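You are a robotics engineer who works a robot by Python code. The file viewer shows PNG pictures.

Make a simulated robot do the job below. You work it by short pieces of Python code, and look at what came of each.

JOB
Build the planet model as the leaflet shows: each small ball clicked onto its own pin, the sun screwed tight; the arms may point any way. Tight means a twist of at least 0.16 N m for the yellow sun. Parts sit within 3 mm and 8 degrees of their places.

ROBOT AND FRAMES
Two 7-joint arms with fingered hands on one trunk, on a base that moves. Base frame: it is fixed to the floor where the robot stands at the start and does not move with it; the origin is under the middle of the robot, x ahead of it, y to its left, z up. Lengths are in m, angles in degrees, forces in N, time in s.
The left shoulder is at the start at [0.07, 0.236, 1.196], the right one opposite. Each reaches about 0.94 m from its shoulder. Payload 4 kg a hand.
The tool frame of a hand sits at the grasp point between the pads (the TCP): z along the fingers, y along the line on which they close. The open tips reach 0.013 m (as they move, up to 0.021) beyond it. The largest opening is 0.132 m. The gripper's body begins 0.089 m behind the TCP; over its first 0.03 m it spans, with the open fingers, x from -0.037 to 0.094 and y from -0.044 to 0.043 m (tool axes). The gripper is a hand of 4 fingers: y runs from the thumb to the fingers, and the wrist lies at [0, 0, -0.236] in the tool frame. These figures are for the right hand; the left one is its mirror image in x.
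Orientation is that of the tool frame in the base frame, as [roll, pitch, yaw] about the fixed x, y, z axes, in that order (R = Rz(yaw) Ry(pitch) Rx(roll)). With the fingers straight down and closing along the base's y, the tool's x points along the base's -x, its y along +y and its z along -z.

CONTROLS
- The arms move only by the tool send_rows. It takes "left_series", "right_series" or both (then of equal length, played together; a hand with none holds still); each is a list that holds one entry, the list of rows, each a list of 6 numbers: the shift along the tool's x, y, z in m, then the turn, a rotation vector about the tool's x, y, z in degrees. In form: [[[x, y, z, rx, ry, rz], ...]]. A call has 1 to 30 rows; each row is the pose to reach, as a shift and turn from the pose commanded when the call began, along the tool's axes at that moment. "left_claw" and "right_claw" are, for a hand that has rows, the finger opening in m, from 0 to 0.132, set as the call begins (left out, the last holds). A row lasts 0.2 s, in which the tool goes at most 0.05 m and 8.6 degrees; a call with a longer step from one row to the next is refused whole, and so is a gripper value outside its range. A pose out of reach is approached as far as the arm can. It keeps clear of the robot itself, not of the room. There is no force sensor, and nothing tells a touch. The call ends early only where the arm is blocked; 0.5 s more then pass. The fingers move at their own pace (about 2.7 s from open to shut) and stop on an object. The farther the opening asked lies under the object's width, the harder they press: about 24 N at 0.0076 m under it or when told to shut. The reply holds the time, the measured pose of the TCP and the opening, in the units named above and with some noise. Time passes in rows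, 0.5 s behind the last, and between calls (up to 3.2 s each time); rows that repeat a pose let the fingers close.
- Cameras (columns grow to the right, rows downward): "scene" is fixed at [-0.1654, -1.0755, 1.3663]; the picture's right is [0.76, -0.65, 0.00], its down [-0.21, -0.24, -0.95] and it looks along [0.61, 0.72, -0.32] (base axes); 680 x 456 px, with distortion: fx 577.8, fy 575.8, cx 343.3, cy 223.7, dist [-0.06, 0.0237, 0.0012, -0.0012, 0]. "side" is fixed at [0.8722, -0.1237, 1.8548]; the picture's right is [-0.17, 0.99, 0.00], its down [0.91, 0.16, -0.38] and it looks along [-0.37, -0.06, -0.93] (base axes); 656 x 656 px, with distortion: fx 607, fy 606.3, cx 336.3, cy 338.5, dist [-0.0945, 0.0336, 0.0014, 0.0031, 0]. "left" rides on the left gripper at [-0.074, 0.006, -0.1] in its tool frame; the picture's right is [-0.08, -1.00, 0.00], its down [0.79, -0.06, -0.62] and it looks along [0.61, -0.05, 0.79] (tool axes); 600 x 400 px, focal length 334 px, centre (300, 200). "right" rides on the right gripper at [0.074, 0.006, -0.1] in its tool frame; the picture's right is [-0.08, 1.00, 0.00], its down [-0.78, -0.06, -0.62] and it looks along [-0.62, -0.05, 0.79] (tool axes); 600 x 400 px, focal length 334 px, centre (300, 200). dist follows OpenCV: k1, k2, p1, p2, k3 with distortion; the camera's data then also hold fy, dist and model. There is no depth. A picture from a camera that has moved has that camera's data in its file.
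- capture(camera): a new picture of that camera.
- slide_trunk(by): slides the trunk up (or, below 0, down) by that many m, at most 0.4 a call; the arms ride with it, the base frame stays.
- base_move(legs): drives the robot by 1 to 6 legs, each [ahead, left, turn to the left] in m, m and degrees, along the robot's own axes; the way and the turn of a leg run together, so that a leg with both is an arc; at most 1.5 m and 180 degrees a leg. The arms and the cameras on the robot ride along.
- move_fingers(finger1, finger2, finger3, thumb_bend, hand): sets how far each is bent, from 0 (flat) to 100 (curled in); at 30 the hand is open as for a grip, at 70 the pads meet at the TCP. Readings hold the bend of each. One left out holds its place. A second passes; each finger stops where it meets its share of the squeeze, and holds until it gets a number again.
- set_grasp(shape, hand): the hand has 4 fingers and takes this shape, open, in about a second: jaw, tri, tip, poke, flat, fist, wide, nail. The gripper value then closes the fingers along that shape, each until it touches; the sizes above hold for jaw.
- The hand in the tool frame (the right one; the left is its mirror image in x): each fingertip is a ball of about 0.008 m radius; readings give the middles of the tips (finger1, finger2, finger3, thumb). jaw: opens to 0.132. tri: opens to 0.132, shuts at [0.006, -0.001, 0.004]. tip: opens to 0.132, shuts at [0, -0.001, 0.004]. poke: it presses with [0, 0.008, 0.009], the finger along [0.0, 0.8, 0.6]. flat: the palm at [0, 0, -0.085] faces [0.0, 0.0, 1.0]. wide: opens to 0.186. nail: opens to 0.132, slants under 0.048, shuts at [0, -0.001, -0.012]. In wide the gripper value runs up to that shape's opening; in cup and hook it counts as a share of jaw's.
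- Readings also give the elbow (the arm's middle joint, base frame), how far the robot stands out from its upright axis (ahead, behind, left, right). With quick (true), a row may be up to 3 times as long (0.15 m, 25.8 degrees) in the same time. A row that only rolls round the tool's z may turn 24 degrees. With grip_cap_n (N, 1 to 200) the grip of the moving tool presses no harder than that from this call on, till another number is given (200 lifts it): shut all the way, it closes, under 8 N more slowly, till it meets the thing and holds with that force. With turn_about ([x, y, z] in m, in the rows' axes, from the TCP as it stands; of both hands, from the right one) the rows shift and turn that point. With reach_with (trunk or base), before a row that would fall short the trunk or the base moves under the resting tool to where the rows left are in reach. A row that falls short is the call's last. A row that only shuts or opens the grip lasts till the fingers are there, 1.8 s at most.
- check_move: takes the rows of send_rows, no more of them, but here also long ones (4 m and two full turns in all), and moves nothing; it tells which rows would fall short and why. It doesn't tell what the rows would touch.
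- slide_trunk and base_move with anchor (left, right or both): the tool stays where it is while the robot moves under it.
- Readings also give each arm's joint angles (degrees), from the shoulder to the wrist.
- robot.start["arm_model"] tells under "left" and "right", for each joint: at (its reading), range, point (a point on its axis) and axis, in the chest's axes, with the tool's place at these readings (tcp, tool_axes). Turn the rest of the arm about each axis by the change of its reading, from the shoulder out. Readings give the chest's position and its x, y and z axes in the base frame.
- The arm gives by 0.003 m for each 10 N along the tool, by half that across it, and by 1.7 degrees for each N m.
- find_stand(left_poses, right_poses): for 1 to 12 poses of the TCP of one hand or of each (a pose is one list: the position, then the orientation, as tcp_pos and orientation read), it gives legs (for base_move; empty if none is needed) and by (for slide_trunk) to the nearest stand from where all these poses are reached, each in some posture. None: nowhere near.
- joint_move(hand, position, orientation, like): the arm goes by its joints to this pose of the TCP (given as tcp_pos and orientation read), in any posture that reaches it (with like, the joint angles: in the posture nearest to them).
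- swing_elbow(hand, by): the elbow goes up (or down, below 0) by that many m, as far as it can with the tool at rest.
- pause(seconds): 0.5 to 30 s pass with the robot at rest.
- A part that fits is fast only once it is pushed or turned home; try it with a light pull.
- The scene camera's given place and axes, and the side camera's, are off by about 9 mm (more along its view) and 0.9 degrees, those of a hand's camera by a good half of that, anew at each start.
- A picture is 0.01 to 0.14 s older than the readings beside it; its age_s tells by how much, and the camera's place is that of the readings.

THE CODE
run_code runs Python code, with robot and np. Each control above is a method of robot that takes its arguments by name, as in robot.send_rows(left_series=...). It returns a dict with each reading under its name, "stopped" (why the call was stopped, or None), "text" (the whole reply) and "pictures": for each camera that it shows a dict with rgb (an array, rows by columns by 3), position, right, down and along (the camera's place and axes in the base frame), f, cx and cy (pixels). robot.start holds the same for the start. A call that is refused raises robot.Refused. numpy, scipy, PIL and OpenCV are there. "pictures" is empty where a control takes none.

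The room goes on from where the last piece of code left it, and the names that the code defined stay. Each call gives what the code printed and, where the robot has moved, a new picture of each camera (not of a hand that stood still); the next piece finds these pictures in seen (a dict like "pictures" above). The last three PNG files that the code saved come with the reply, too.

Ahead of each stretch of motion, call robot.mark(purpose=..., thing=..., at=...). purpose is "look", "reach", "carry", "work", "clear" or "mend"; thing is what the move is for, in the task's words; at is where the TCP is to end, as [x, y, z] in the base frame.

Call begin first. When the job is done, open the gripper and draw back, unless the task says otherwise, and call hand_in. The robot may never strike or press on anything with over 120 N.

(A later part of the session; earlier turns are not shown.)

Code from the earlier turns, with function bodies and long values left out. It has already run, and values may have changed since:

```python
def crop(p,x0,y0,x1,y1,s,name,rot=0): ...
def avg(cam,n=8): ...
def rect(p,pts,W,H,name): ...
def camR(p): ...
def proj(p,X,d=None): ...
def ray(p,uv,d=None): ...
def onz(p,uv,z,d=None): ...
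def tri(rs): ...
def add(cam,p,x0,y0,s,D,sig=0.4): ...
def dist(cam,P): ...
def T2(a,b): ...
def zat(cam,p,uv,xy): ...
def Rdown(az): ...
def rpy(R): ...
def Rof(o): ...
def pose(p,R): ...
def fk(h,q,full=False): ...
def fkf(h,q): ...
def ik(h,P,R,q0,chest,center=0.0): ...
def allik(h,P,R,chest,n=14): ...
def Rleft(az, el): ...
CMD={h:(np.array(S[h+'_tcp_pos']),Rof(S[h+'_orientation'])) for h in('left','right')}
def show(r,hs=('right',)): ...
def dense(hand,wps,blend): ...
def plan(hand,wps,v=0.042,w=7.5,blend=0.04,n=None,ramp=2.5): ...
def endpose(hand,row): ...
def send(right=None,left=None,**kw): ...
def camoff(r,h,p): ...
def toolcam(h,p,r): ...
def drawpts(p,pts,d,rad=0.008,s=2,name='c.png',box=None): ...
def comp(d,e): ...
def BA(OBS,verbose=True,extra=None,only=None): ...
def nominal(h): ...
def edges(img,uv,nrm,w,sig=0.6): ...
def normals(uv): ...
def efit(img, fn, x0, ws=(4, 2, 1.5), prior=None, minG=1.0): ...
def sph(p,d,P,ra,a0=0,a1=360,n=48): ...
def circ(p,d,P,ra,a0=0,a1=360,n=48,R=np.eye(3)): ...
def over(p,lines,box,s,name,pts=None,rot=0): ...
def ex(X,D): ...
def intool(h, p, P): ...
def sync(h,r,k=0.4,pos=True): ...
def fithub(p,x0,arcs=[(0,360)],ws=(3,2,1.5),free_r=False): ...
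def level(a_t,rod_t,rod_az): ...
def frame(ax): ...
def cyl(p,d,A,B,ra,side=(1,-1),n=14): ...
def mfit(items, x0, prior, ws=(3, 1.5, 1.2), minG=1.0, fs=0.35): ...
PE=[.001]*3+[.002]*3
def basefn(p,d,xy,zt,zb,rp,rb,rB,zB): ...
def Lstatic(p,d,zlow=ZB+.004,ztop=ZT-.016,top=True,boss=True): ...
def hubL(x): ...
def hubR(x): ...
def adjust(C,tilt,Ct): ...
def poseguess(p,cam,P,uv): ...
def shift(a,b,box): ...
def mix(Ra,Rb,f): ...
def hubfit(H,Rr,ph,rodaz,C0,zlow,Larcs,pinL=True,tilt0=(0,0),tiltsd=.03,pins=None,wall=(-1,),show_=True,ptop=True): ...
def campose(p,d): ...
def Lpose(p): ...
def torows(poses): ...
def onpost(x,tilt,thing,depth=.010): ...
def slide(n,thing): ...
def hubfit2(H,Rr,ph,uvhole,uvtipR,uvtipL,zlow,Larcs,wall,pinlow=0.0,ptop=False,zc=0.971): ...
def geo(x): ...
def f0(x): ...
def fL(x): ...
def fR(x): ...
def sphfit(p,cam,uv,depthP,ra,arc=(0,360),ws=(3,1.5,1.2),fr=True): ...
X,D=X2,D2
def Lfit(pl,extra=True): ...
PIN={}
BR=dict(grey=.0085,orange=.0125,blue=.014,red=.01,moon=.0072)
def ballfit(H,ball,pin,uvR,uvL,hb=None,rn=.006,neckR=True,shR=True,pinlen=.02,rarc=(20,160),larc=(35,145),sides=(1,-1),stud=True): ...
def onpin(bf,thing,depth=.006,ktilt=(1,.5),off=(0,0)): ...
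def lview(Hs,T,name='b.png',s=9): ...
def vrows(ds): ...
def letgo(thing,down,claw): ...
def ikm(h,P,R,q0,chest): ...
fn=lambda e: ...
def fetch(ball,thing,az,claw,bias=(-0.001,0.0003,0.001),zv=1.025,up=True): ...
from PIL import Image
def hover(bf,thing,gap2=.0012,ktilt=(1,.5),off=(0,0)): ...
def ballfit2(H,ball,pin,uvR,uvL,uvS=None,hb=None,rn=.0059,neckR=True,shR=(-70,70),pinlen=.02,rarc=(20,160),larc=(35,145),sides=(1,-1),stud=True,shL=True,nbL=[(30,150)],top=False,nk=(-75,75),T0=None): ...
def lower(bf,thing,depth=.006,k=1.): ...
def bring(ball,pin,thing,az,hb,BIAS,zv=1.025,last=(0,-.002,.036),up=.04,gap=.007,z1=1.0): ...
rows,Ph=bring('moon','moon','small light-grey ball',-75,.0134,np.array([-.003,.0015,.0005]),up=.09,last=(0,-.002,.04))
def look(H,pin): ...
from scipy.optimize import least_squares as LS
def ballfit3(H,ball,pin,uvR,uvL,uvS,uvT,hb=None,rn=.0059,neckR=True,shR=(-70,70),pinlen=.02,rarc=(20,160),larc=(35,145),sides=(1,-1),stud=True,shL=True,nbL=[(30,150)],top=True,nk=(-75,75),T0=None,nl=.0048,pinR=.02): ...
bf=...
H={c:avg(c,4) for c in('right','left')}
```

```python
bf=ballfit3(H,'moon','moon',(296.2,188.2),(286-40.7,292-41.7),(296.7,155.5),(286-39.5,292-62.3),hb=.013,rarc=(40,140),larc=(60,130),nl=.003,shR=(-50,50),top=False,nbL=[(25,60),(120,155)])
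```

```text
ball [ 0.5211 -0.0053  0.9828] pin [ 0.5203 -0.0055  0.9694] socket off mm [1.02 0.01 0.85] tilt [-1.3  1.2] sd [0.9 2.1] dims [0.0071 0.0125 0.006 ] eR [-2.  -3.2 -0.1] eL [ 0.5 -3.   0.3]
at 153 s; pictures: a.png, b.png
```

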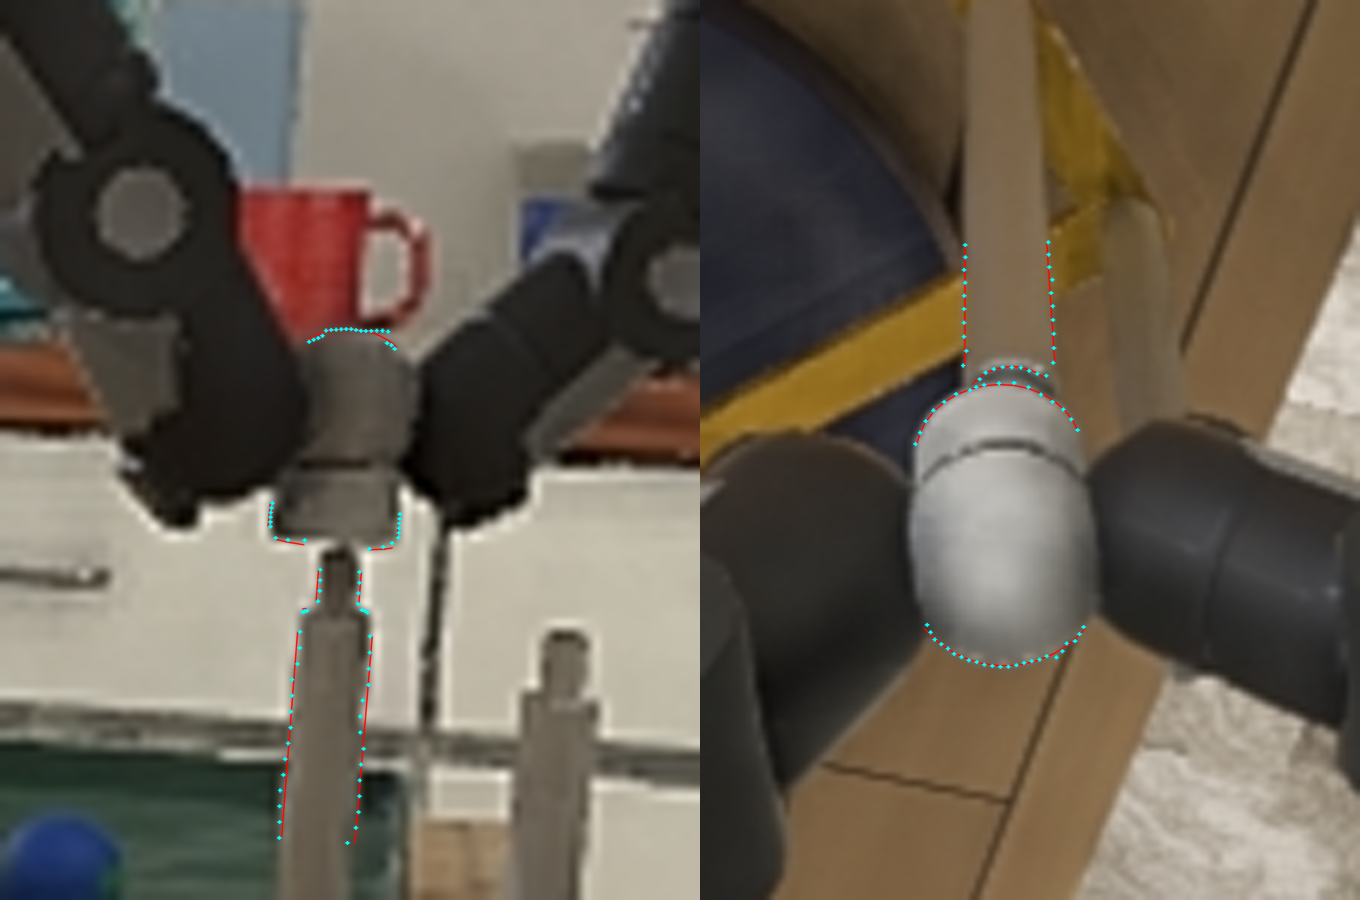

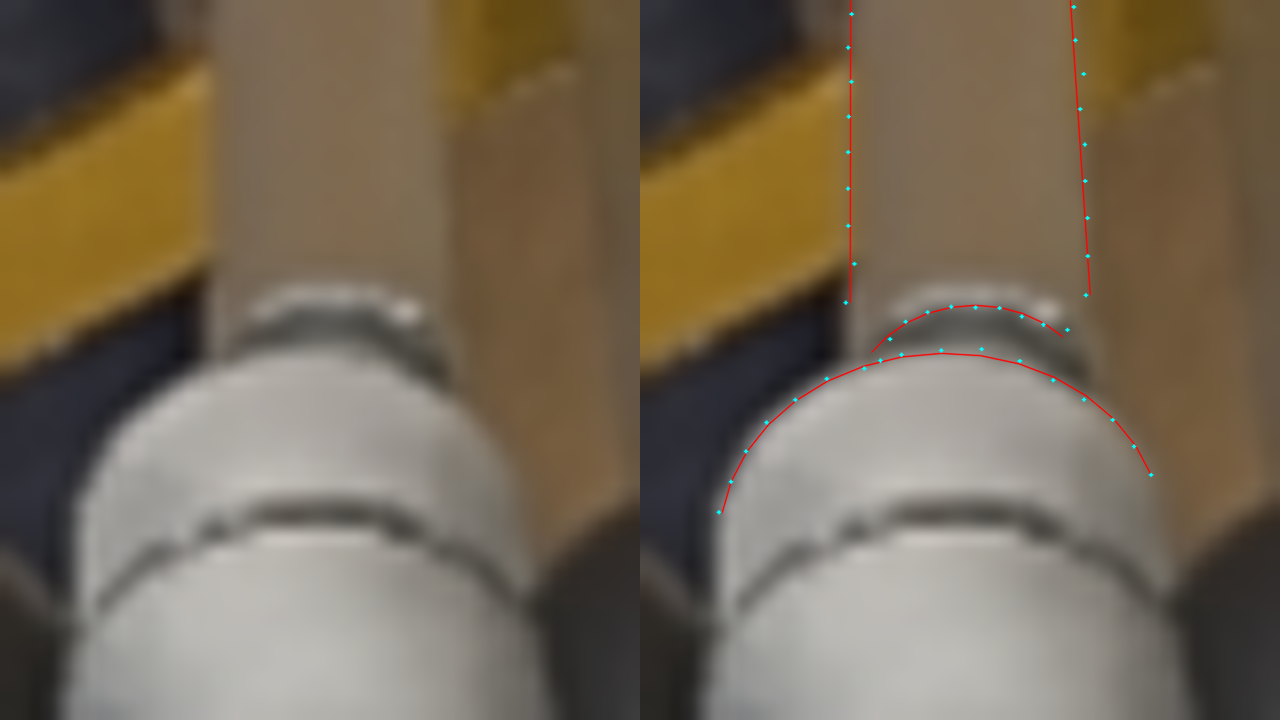

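```python
b2=dict(bf); b2['T']=bf['T']+[.0001,-.0003,0]
r=lower(b2,'small light-grey ball')
H1={c:avg(c,3) for c in('right','left')}
lview([H,H1],bf['T'],'b.png',9)
Image.fromarray(np.hstack([over(q['right'],[],(245,85,355,235),6,None) for q in (H,H1)])).save('a.png')
```

```text
t 154.2 stopped None
right [ 0.5173 -0.006   0.9829] [178.3, 1.0, -75.2] err mm [ 2.4  0.3 -1.2] deg [-0.06  0.05 -0.18] w 0.0109 bend [16.0, 69.0, 27.0, 66.0]
   q [101.1, 9.7, -113.3, 118.4, -65.0, 1.3, 1.5] tips [[0.0233, 0.0864, -0.0002], [0.0002, 0.0114, 0.0058], [-0.0224, 0.0763, 0.0042], [0.0, -0.0151, 0.0031]]
   chest [0.1557, 0.0015, 1.3587] [0.1516, -0.0019, -0.0]
at 154 s; pictures: scene, right, side, b.png, a.png
```

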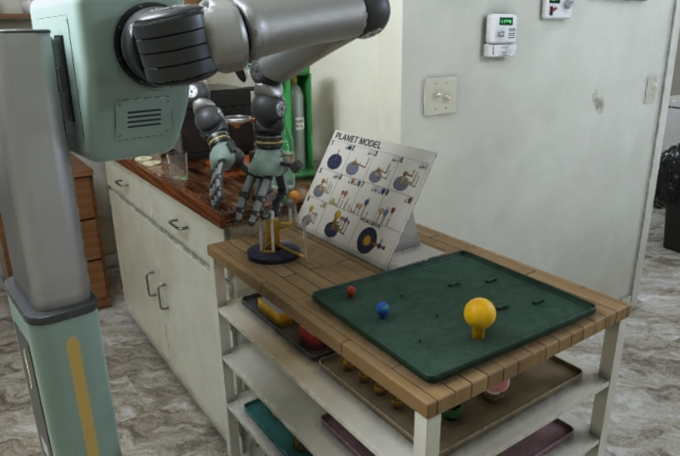

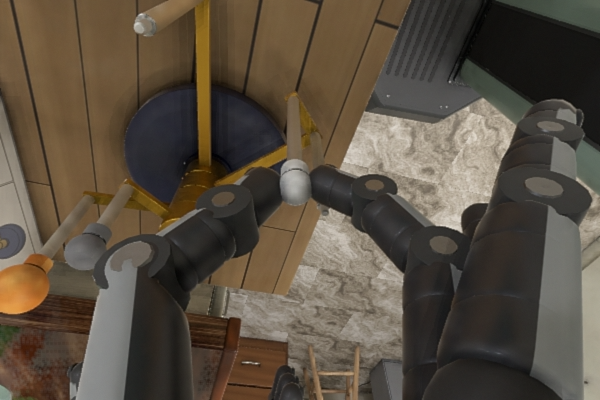

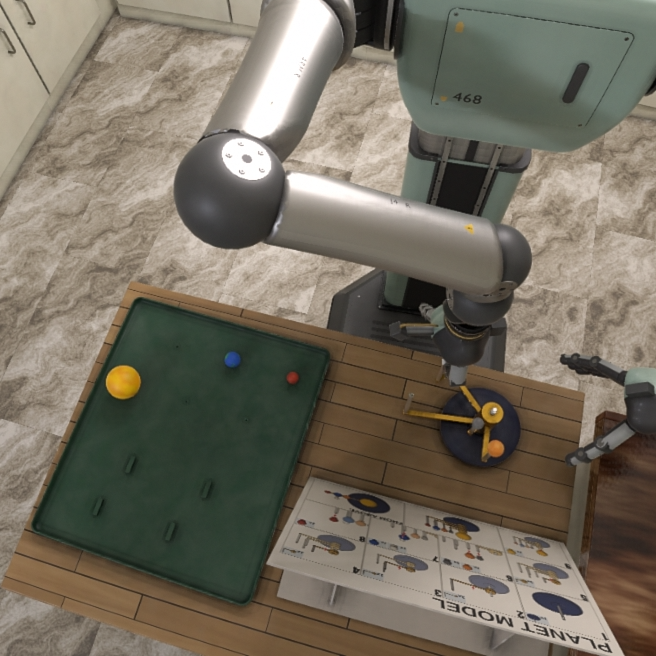

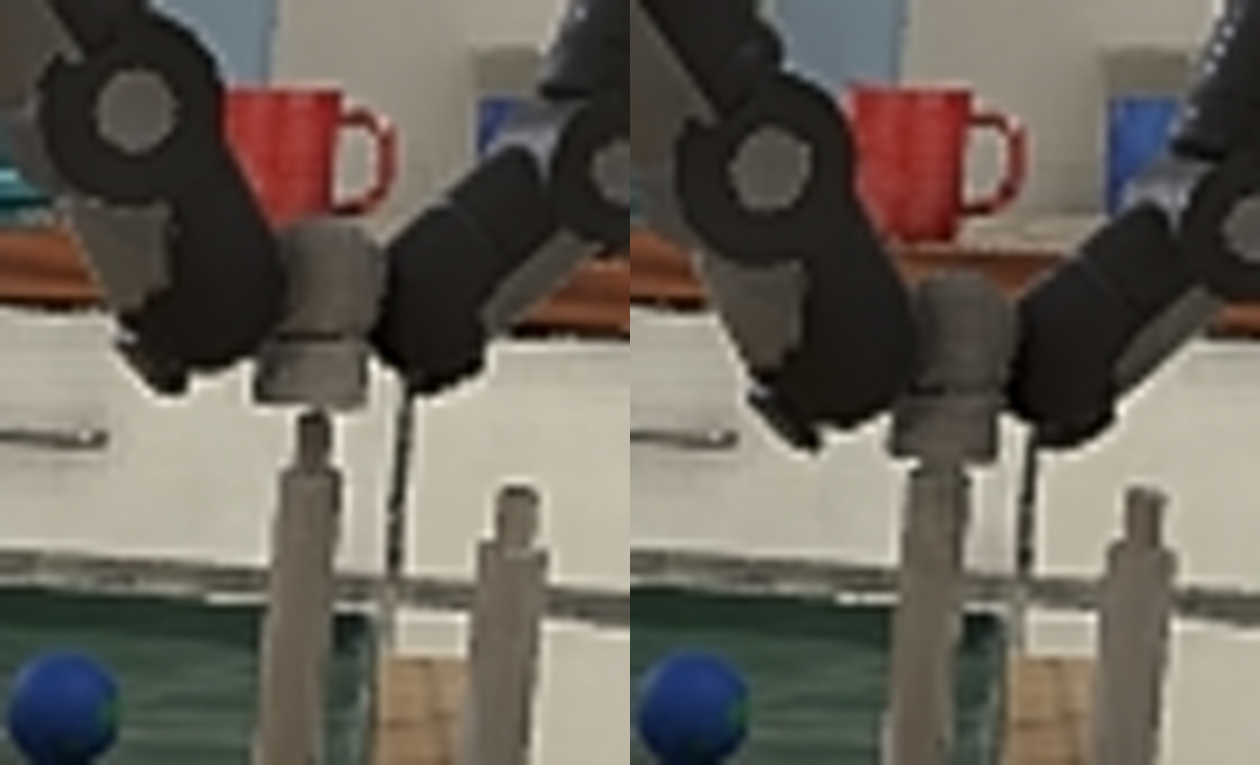

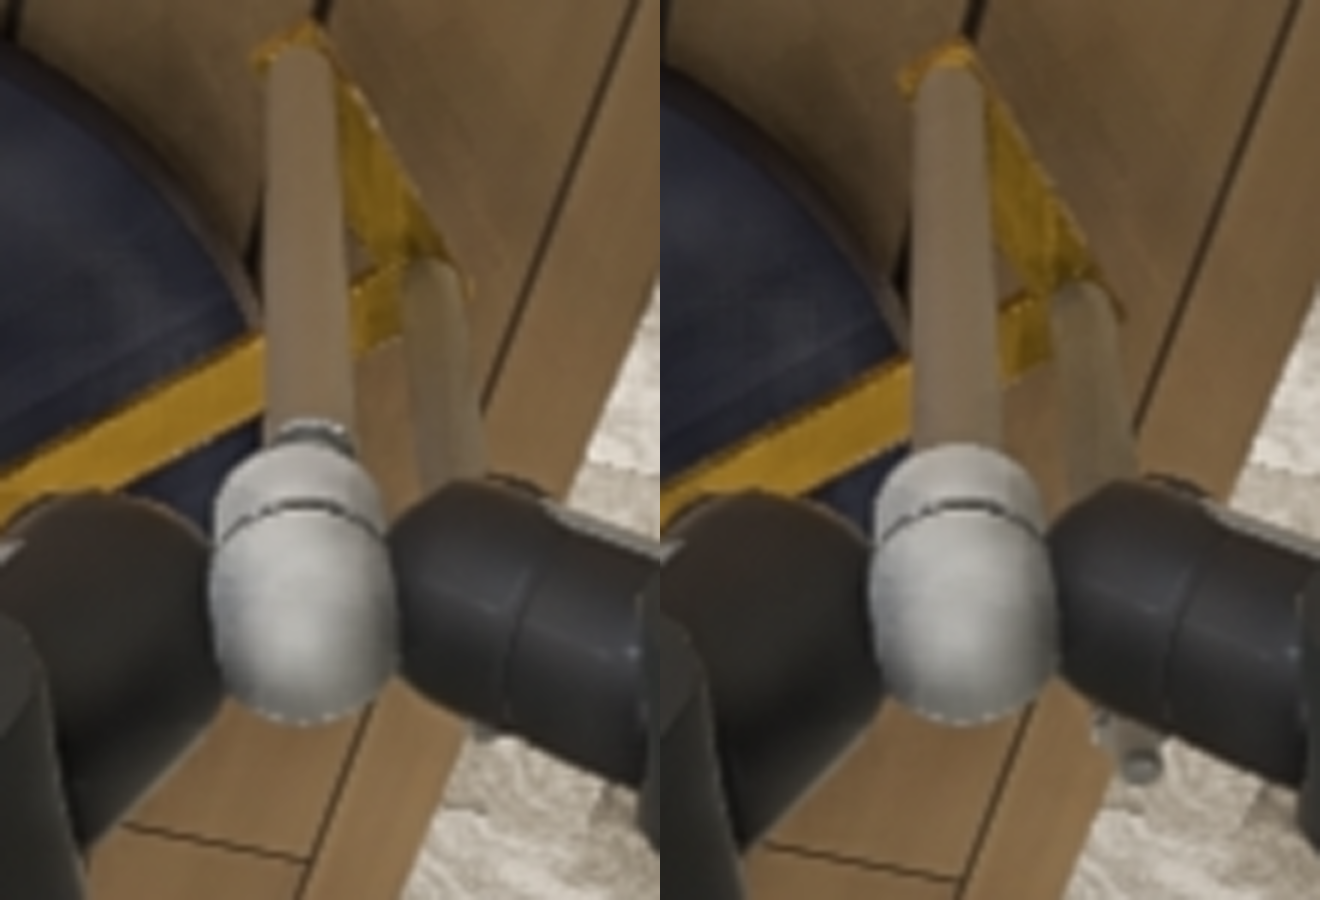

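```python
p,R=CMD['right']; robot.mark(purpose='work',thing='small light-grey ball',at=(p-[0,0,.0035]).tolist())
r=send(vrows([-.0012,-.0024,-.0035]))
H2={c:avg(c,3) for c in('right','left')}
lview([H1,H2],bf['T'],'b.png',9)
def wide(Hs,name='a.png',s=3):
    u=proj(Hs[0]['left'],np.array([.56,.05,.91]),D['left']+Lpose(Hs[0]['left']))[0].astype(int)
    Image.fromarray(np.hstack([over(q['left'],[],(u[0]-80,u[1]-125,u[0]+130,u[1]+110),s,None,rot=2) for q in Hs])).save(name)
wide([H1,H2])
```

```text
t 155.2 stopped None
right [ 0.5165 -0.0065  0.9811] [178.3, 1.0, -75.2] err mm [ 1.6 -0.2  0.5] deg [-0.06  0.05 -0.18] w 0.0109 bend [16.0, 68.0, 27.0, 66.0]
   q [100.8, 9.6, -113.5, 118.3, -64.9, 1.0, 1.4] tips [[0.0233, 0.0864, -0.0002], [0.0002, 0.0114, 0.0058], [-0.0224, 0.0763, 0.0042], [0.0004, -0.0143, 0.0032]]
   chest [0.1553, 0.0011, 1.3587] [0.1516, -0.0019, -0.0]
at 155 s; pictures: scene, side, b.png, a.png
```

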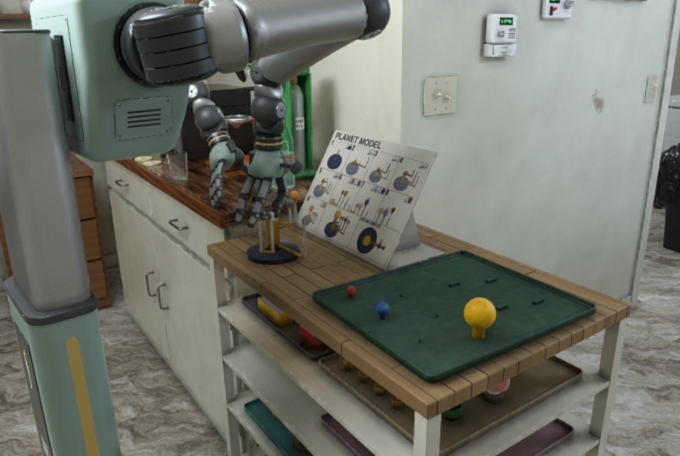

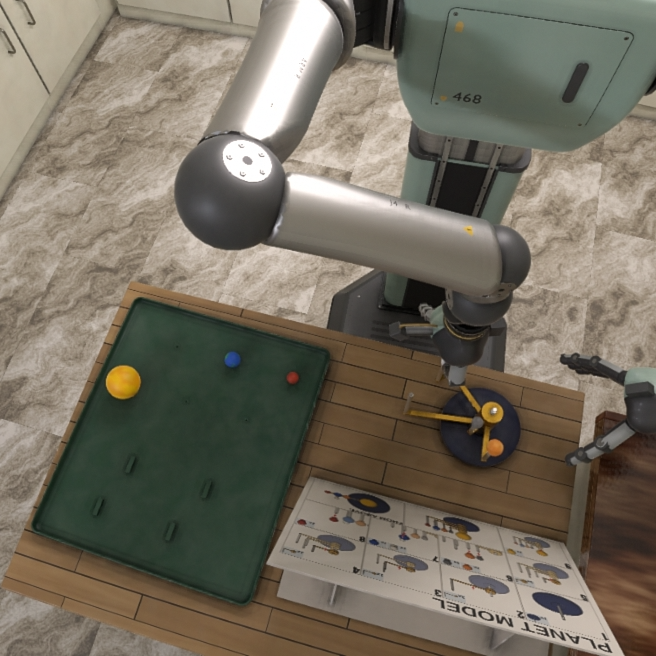

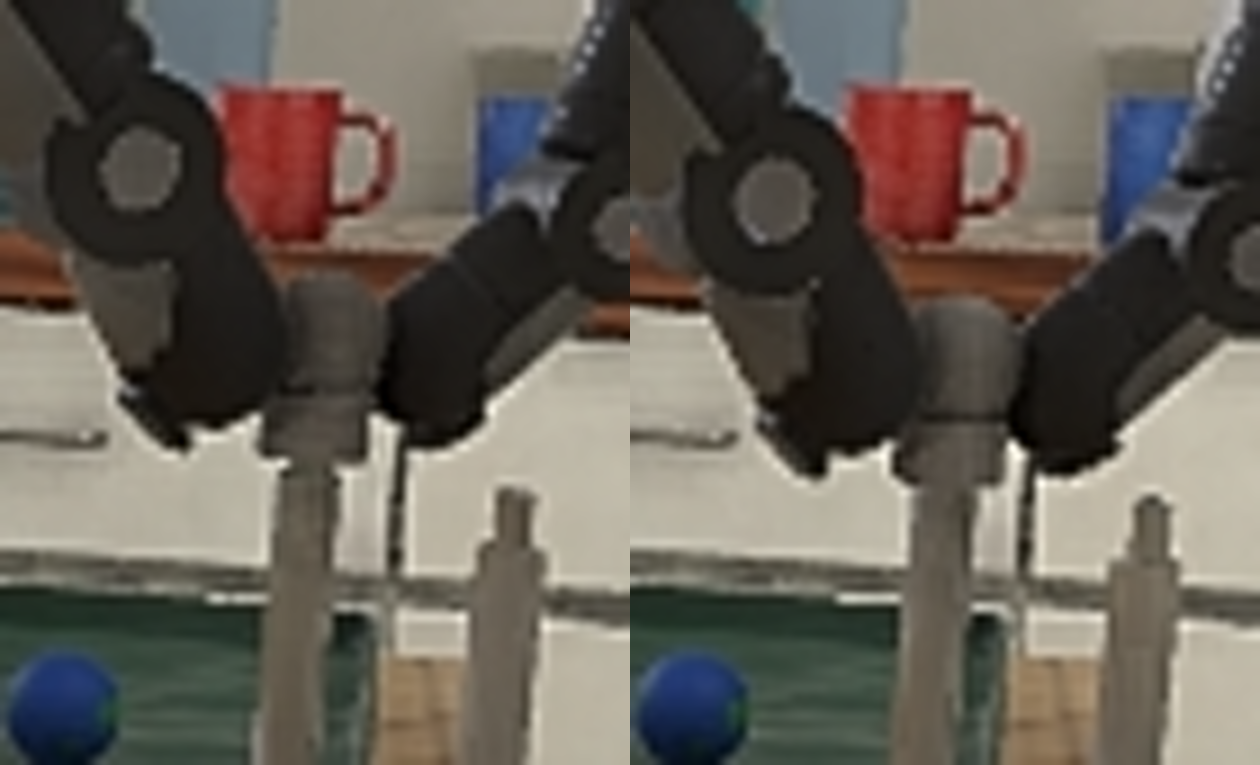

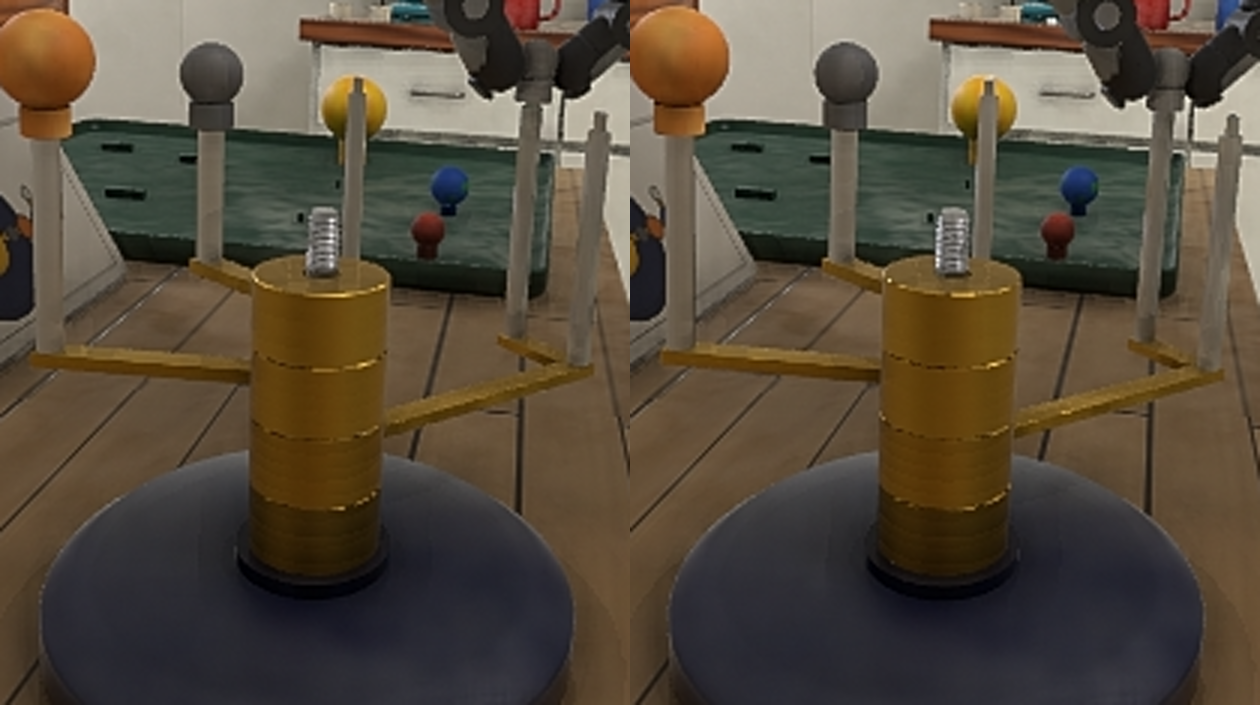

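```python
p,R=CMD['right']; robot.mark(purpose='work',thing='small light-grey ball',at=(p+[0,0,.005]).tolist())
r=send(vrows([.003,.005]))
H3={c:avg(c,3) for c in('right','left')}
lview([H2,H3],bf['T'],'b.png',9)
wide([H2,H3])
```

```text
t 155.8 stopped None
right [ 0.5165 -0.006   0.984 ] [178.3, 1.0, -75.2] err mm [ 1.6  0.3 -1.6] deg [-0.06  0.05 -0.18] w 0.011 bend [16.0, 69.0, 27.0, 66.0]
   q [101.1, 9.8, -113.2, 118.5, -65.1, 1.3, 1.6] tips [[0.0233, 0.0864, -0.0002], [0.0002, 0.0114, 0.0058], [-0.0224, 0.0763, 0.0042], [0.0001, -0.0148, 0.0031]]
   chest [0.1565, 0.0025, 1.3582] [0.1517, -0.0019, -0.0]
at 156 s; pictures: scene, right, side, b.png, a.png
```

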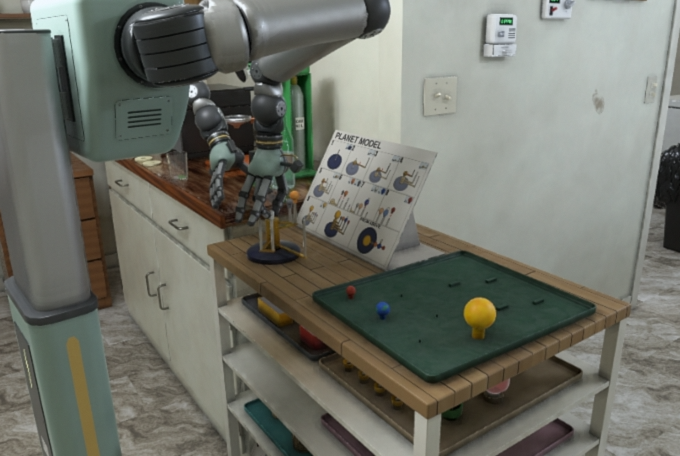

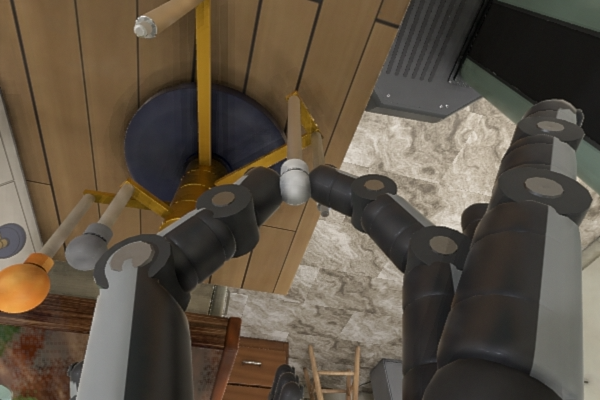

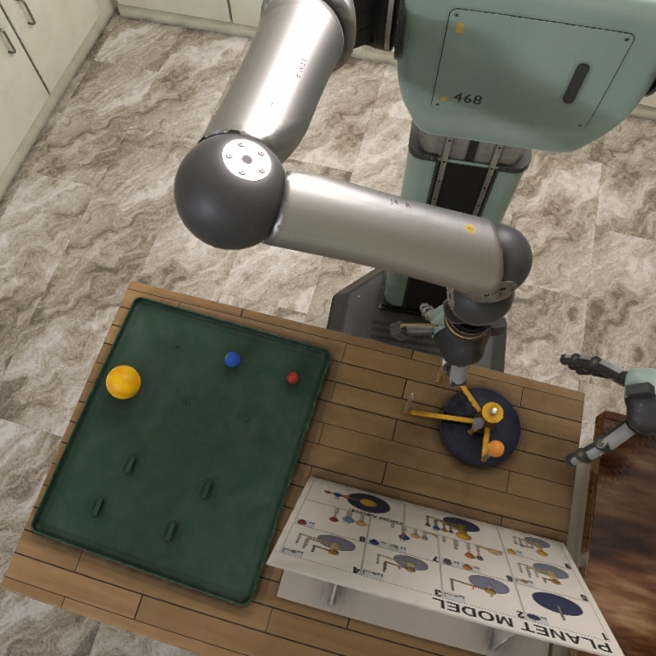

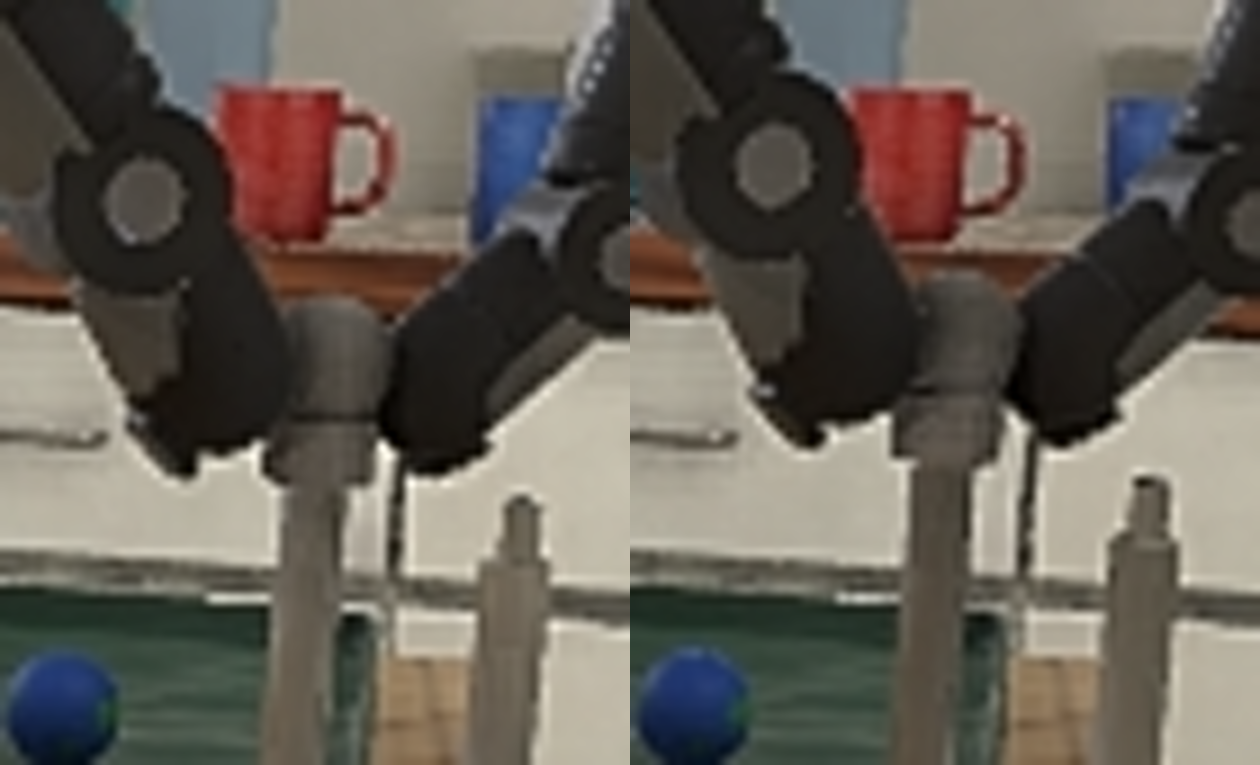

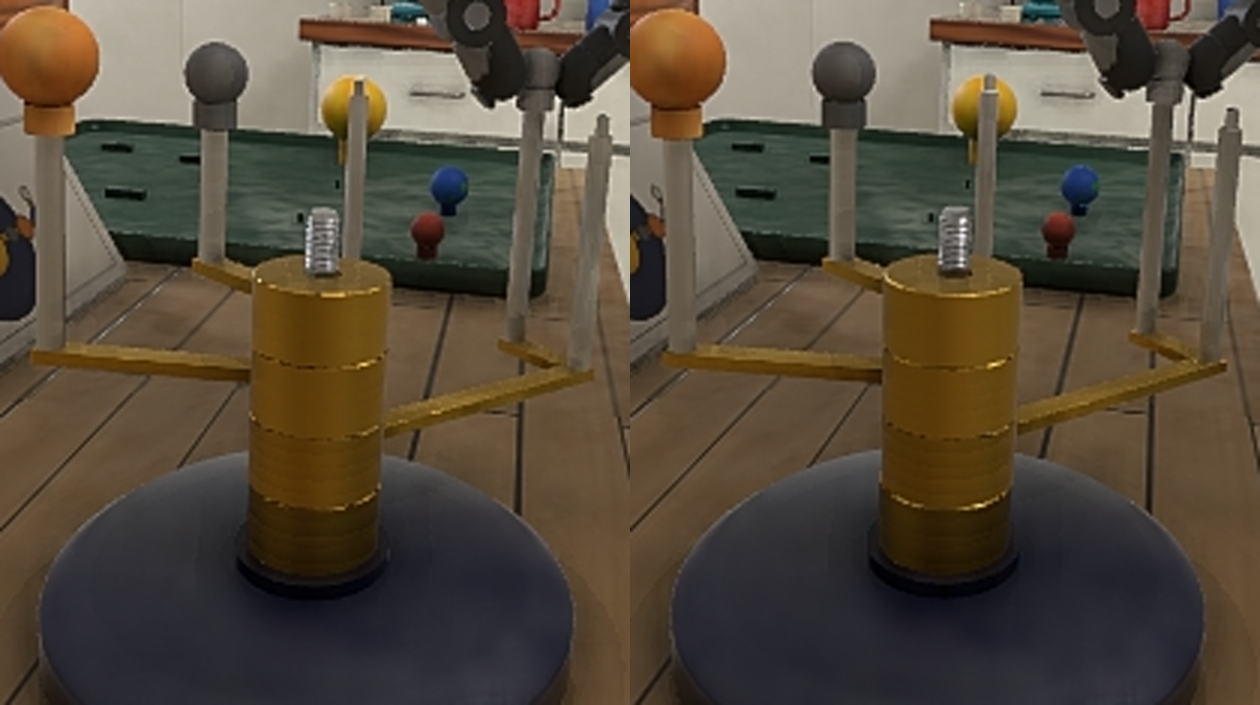

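```python
r=letgo('small light-grey ball',.002,.028)
G,uv=fetch('blue','blue ball',-97,.044,bias=(-0.001,0.0,0.0016))
```

```text
t 156.9 stopped None
right [ 0.5175 -0.0075  0.983 ] [178.3, 1.0, -75.2] err mm [ 2.6 -1.2 -0.6] deg [-0.06  0.05 -0.18] w 0.0236 bend [14.0, 64.0, 20.0, 62.0]
   q [101.0, 9.8, -113.3, 118.4, -65.1, 1.2, 1.4] tips [[0.0232, 0.089, -0.0006], [-0.0002, 0.0197, 0.0044], [-0.0228, 0.0844, 0.0011], [0.0002, -0.0221, 0.0034]]
   chest [0.156, 0.002, 1.3583] [0.1516, -0.0019, -0.0]
14 every row is in reach
t 160.8 stopped None
right [ 0.5338 -0.3567  0.8694] [-179.8, -0.1, -97.0] err mm [ 0.8  0.1 -1.5] deg [-0.12 -0.19  0.  ] w 0.0445 bend [1.0, 57.0, 1.0, 57.0]
   q [87.9, 66.5, -123.7, 115.3, -57.2, -15.5, -38.4] tips [[0.0234, 0.1027, -0.0121], [0.0, 0.0307, 0.0048], [-0.0228, 0.1015, -0.0125], [-0.0003, -0.0329, 0.0032]]
   chest [0.1546, -0.0011, 1.36] [0.1516, -0.0019, -0.0]
ball px [295.7682 186.5551] r 0.013386819922777664
at 161 s; pictures: scene, right, side, a.png, b.png
```

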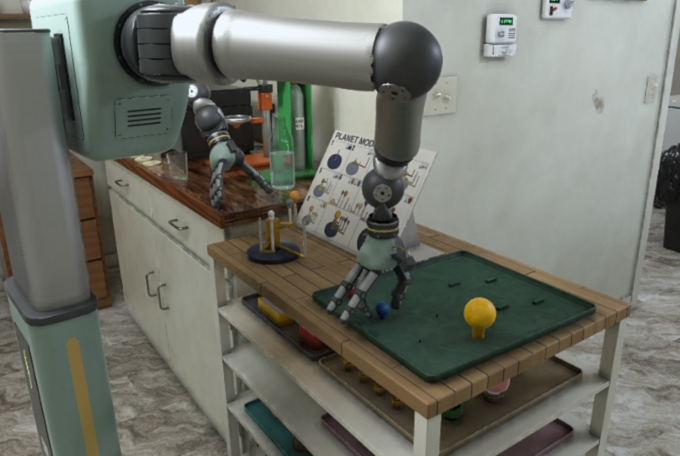

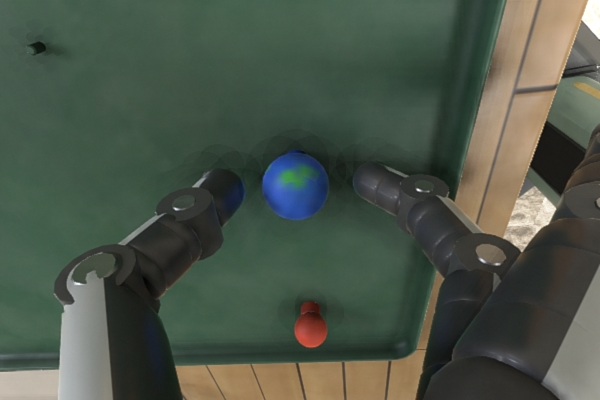

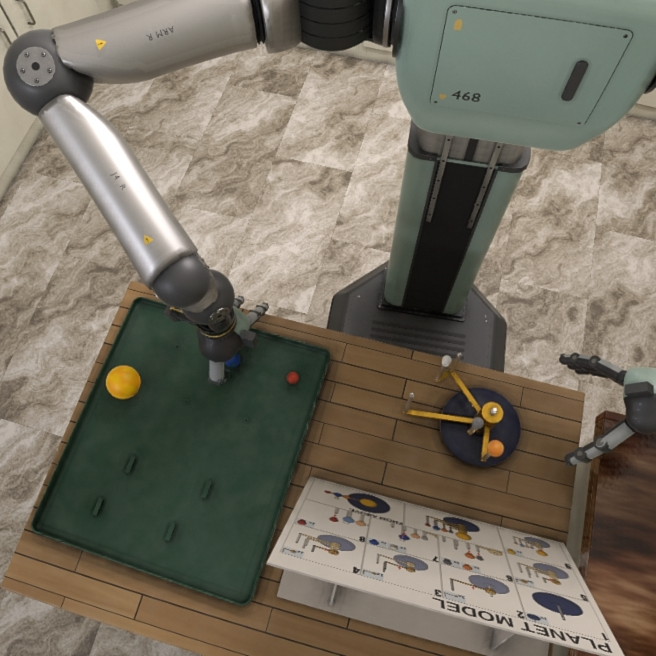

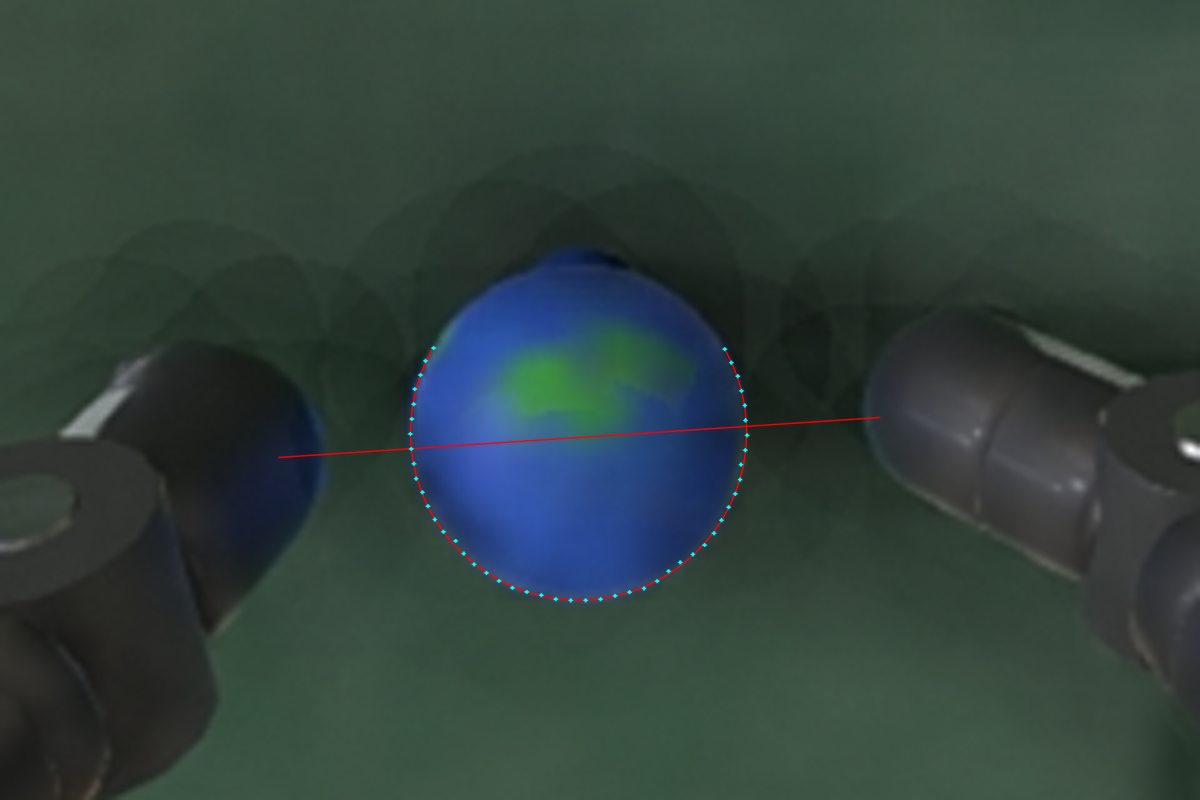

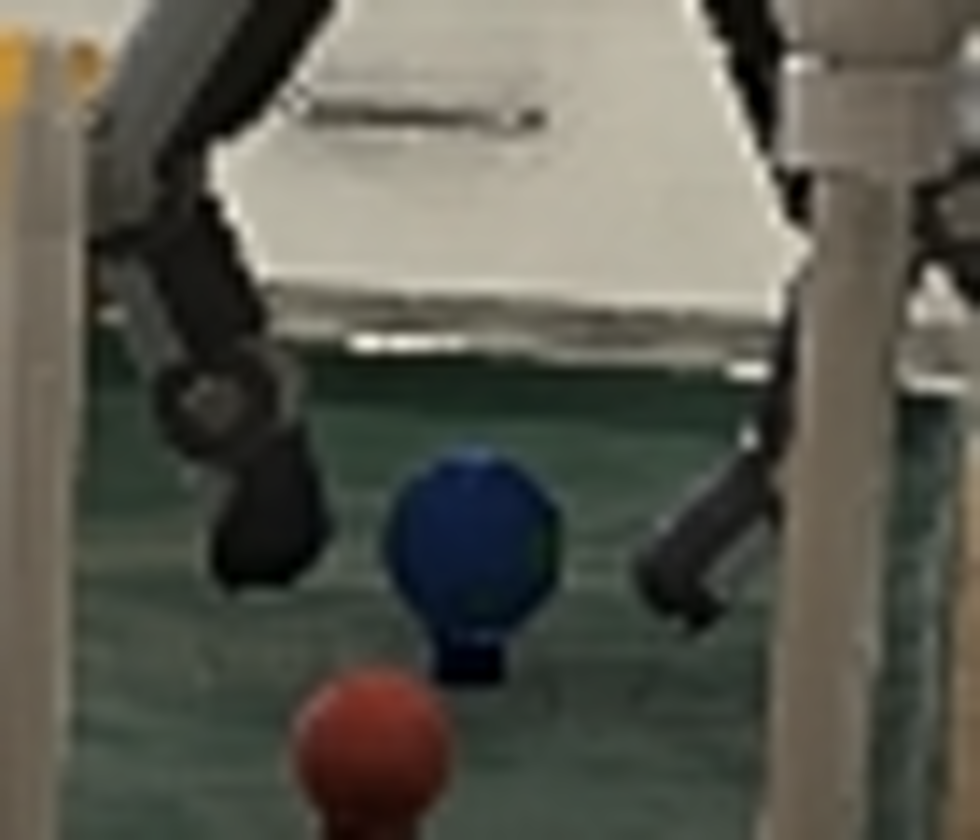

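```python
BR['blue']=.0134
p,R=CMD['right']
robot.mark(purpose='reach',thing='blue ball',at=p.tolist())
r=send([[.0003,-.0007,0,0,0,0]]*6,right_claw=0.0,grip_cap_n=10)
G={c:avg(c,3) for c in('right','left')}
uv,ra,L,e=sphfit(G['right'],'right',(297,187),X['blue'],BR['blue'],(30,150),ws=(4,2,1.5,1.2)); print('ball px',uv,'r',ra)
over(G['right'],L+[np.array([[235.7,191.5],[356,183.5]])],(180,100,420,260),5,'a.png',e)
S=avg('side',4)
over(S,[],(395,340,525,480),7,'b.png',np.array([proj(S,PIN[k],D['side'])[0] for k in PIN]))
```

```text
t 163.6 stopped None
right [ 0.534  -0.359   0.8708] [-179.8, -0.1, -97.0] err mm [ 0.3 -1.8 -0.1] deg [-0.12 -0.19  0.  ] w 0.0223 bend [25.0, 64.0, 23.0, 63.0]
   q [87.9, 66.5, -123.6, 115.2, -57.3, -15.4, -38.5] tips [[0.0224, 0.079, 0.0028], [0.0, 0.0177, 0.0047], [-0.0229, 0.0813, 0.0029], [-0.0008, -0.0198, 0.0033]]
   chest [0.1546, -0.0011, 1.36] [0.1516, -0.0019, -0.0]
ball px [297.2473 188.8375] r 0.012884685607451684
at 164 s; pictures: scene, right, side, a.png, b.png
```

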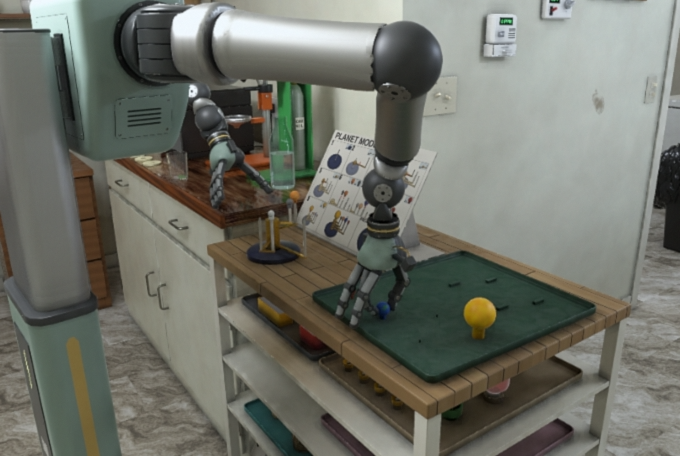

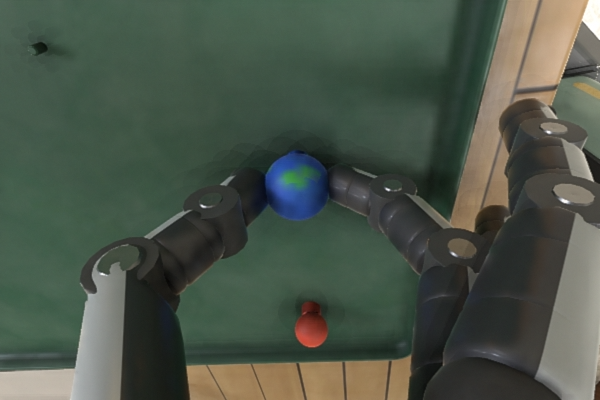

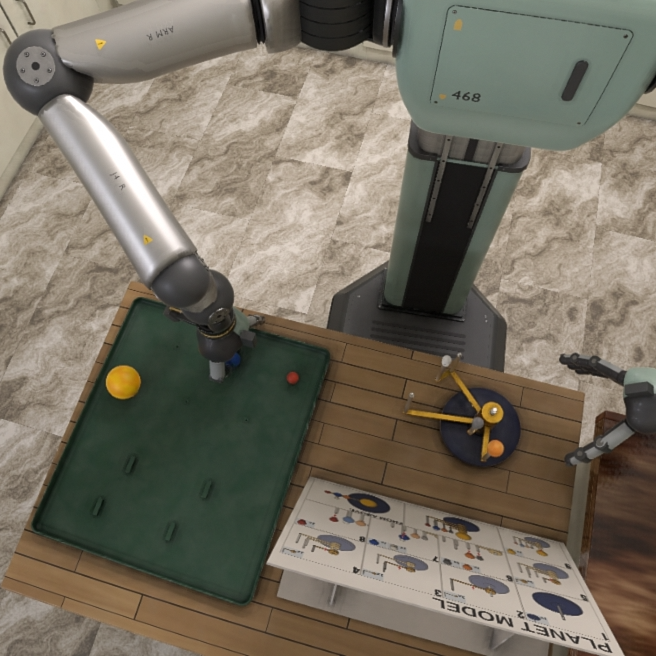

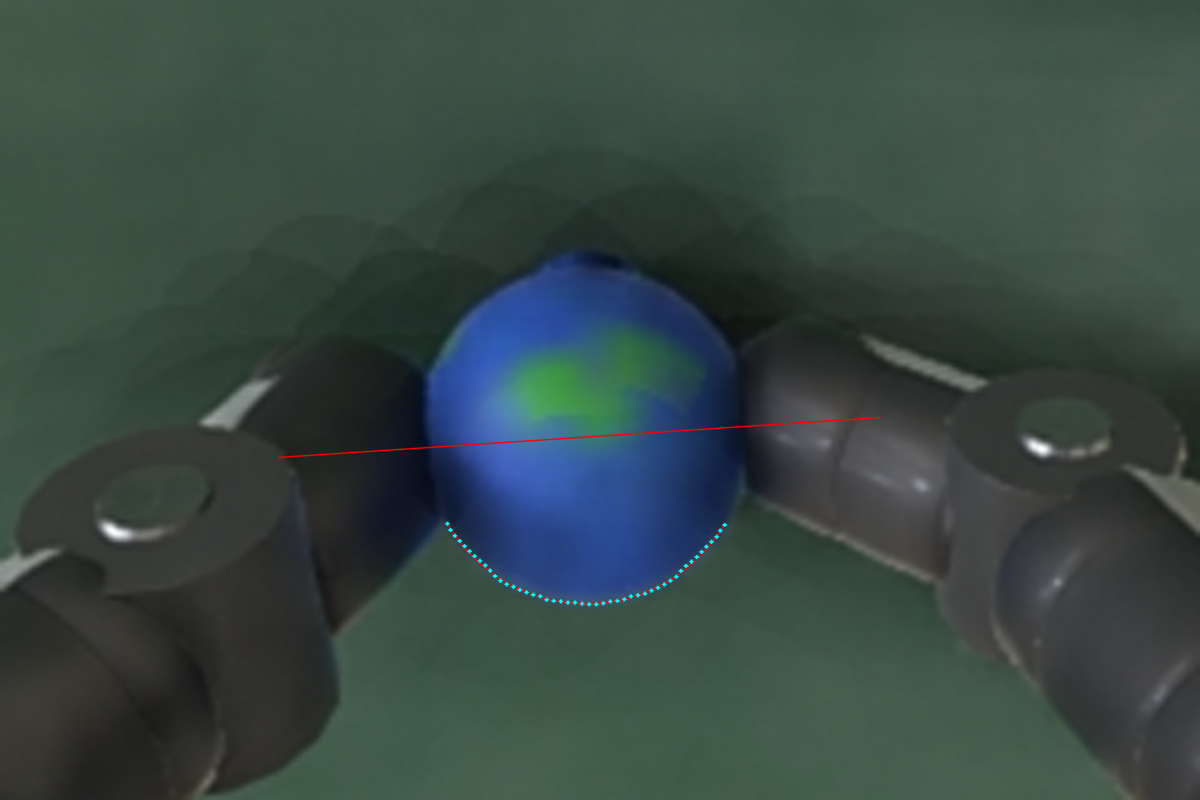

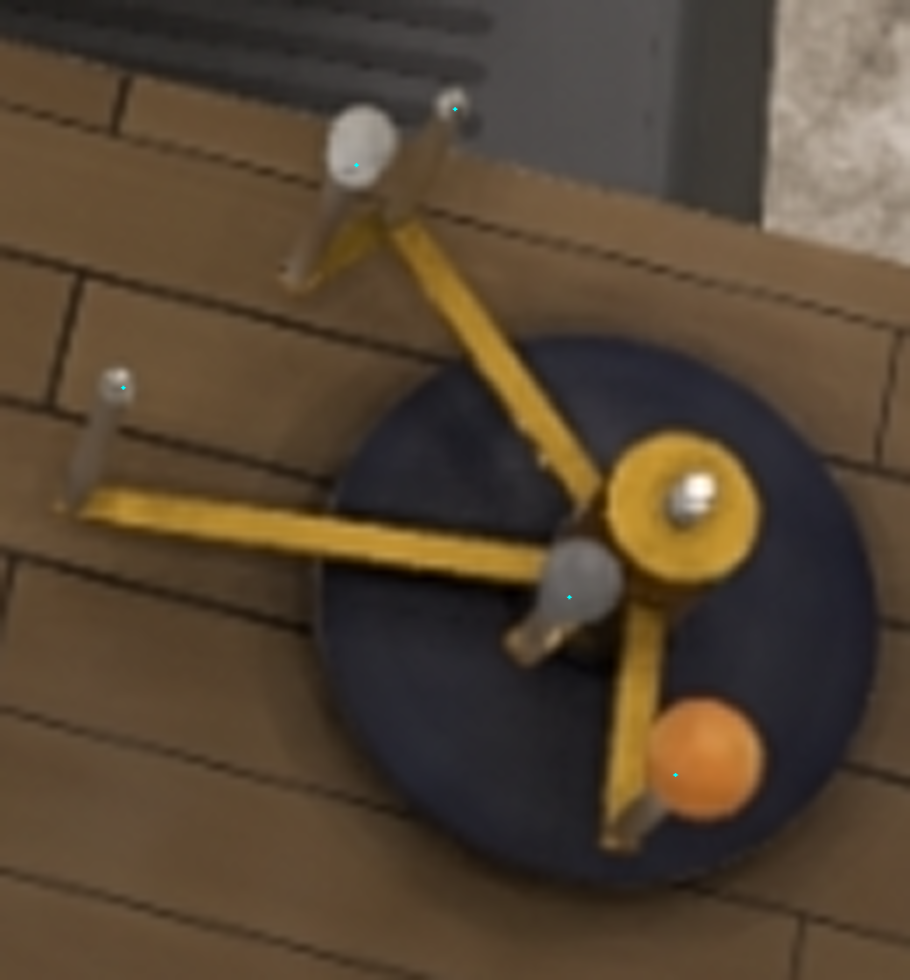

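```python
rows,Ph=bring('blue','earth','blue ball',-72,.0192,np.array([-.0038,-.0002,.0015]),up=.045,last=(0,-.001,.04),z1=1.0)
robot.mark(purpose='carry',thing='blue ball',at=Ph.tolist())
r=send(rows)
H={c:avg(c,4) for c in('right','left')}
look(H,'earth')
```

```text
16 every row is in reach
[[ 0.534 -0.357  0.876]
 [ 0.534 -0.357  0.893]
 [ 0.533 -0.35   0.919]
 [ 0.53  -0.324  0.946]
 [ 0.528 -0.295  0.971]
 [ 0.524 -0.263  0.99 ]
 [ 0.521 -0.228  1.005]
 [ 0.518 -0.191  1.015]
 [ 0.514 -0.154  1.022]
 [ 0.51  -0.117  1.028]
 [ 0.507 -0.079  1.032]
 [ 0.503 -0.041  1.034]
 [ 0.499 -0.004  1.036]
 [ 0.497  0.014  1.019]
 [ 0.497  0.015  1.003]
 [ 0.497  0.015  0.998]]
t 168.0 stopped None
right [0.5004 0.0143 0.9965] [-179.7, -0.1, -72.1] err mm [ 3.  -0.6 -1.1] deg [-0.   -0.32 -0.1 ] w 0.0223 bend [26.0, 64.0, 25.0, 63.0]
   q [100.6, 5.8, -109.3, 120.1, -69.1, -0.3, 4.6] tips [[0.0226, 0.077, 0.0045], [0.0, 0.0177, 0.0047], [-0.0232, 0.0791, 0.0032], [-0.0008, -0.0198, 0.0033]]
   chest [0.1557, 0.0023, 1.3577] [0.1516, -0.0019, -0.0]
left box 183 194 263 284 orig u=263-x/10, v=284-y/10
at 168 s; pictures: scene, right, side, b.png, a.png
```

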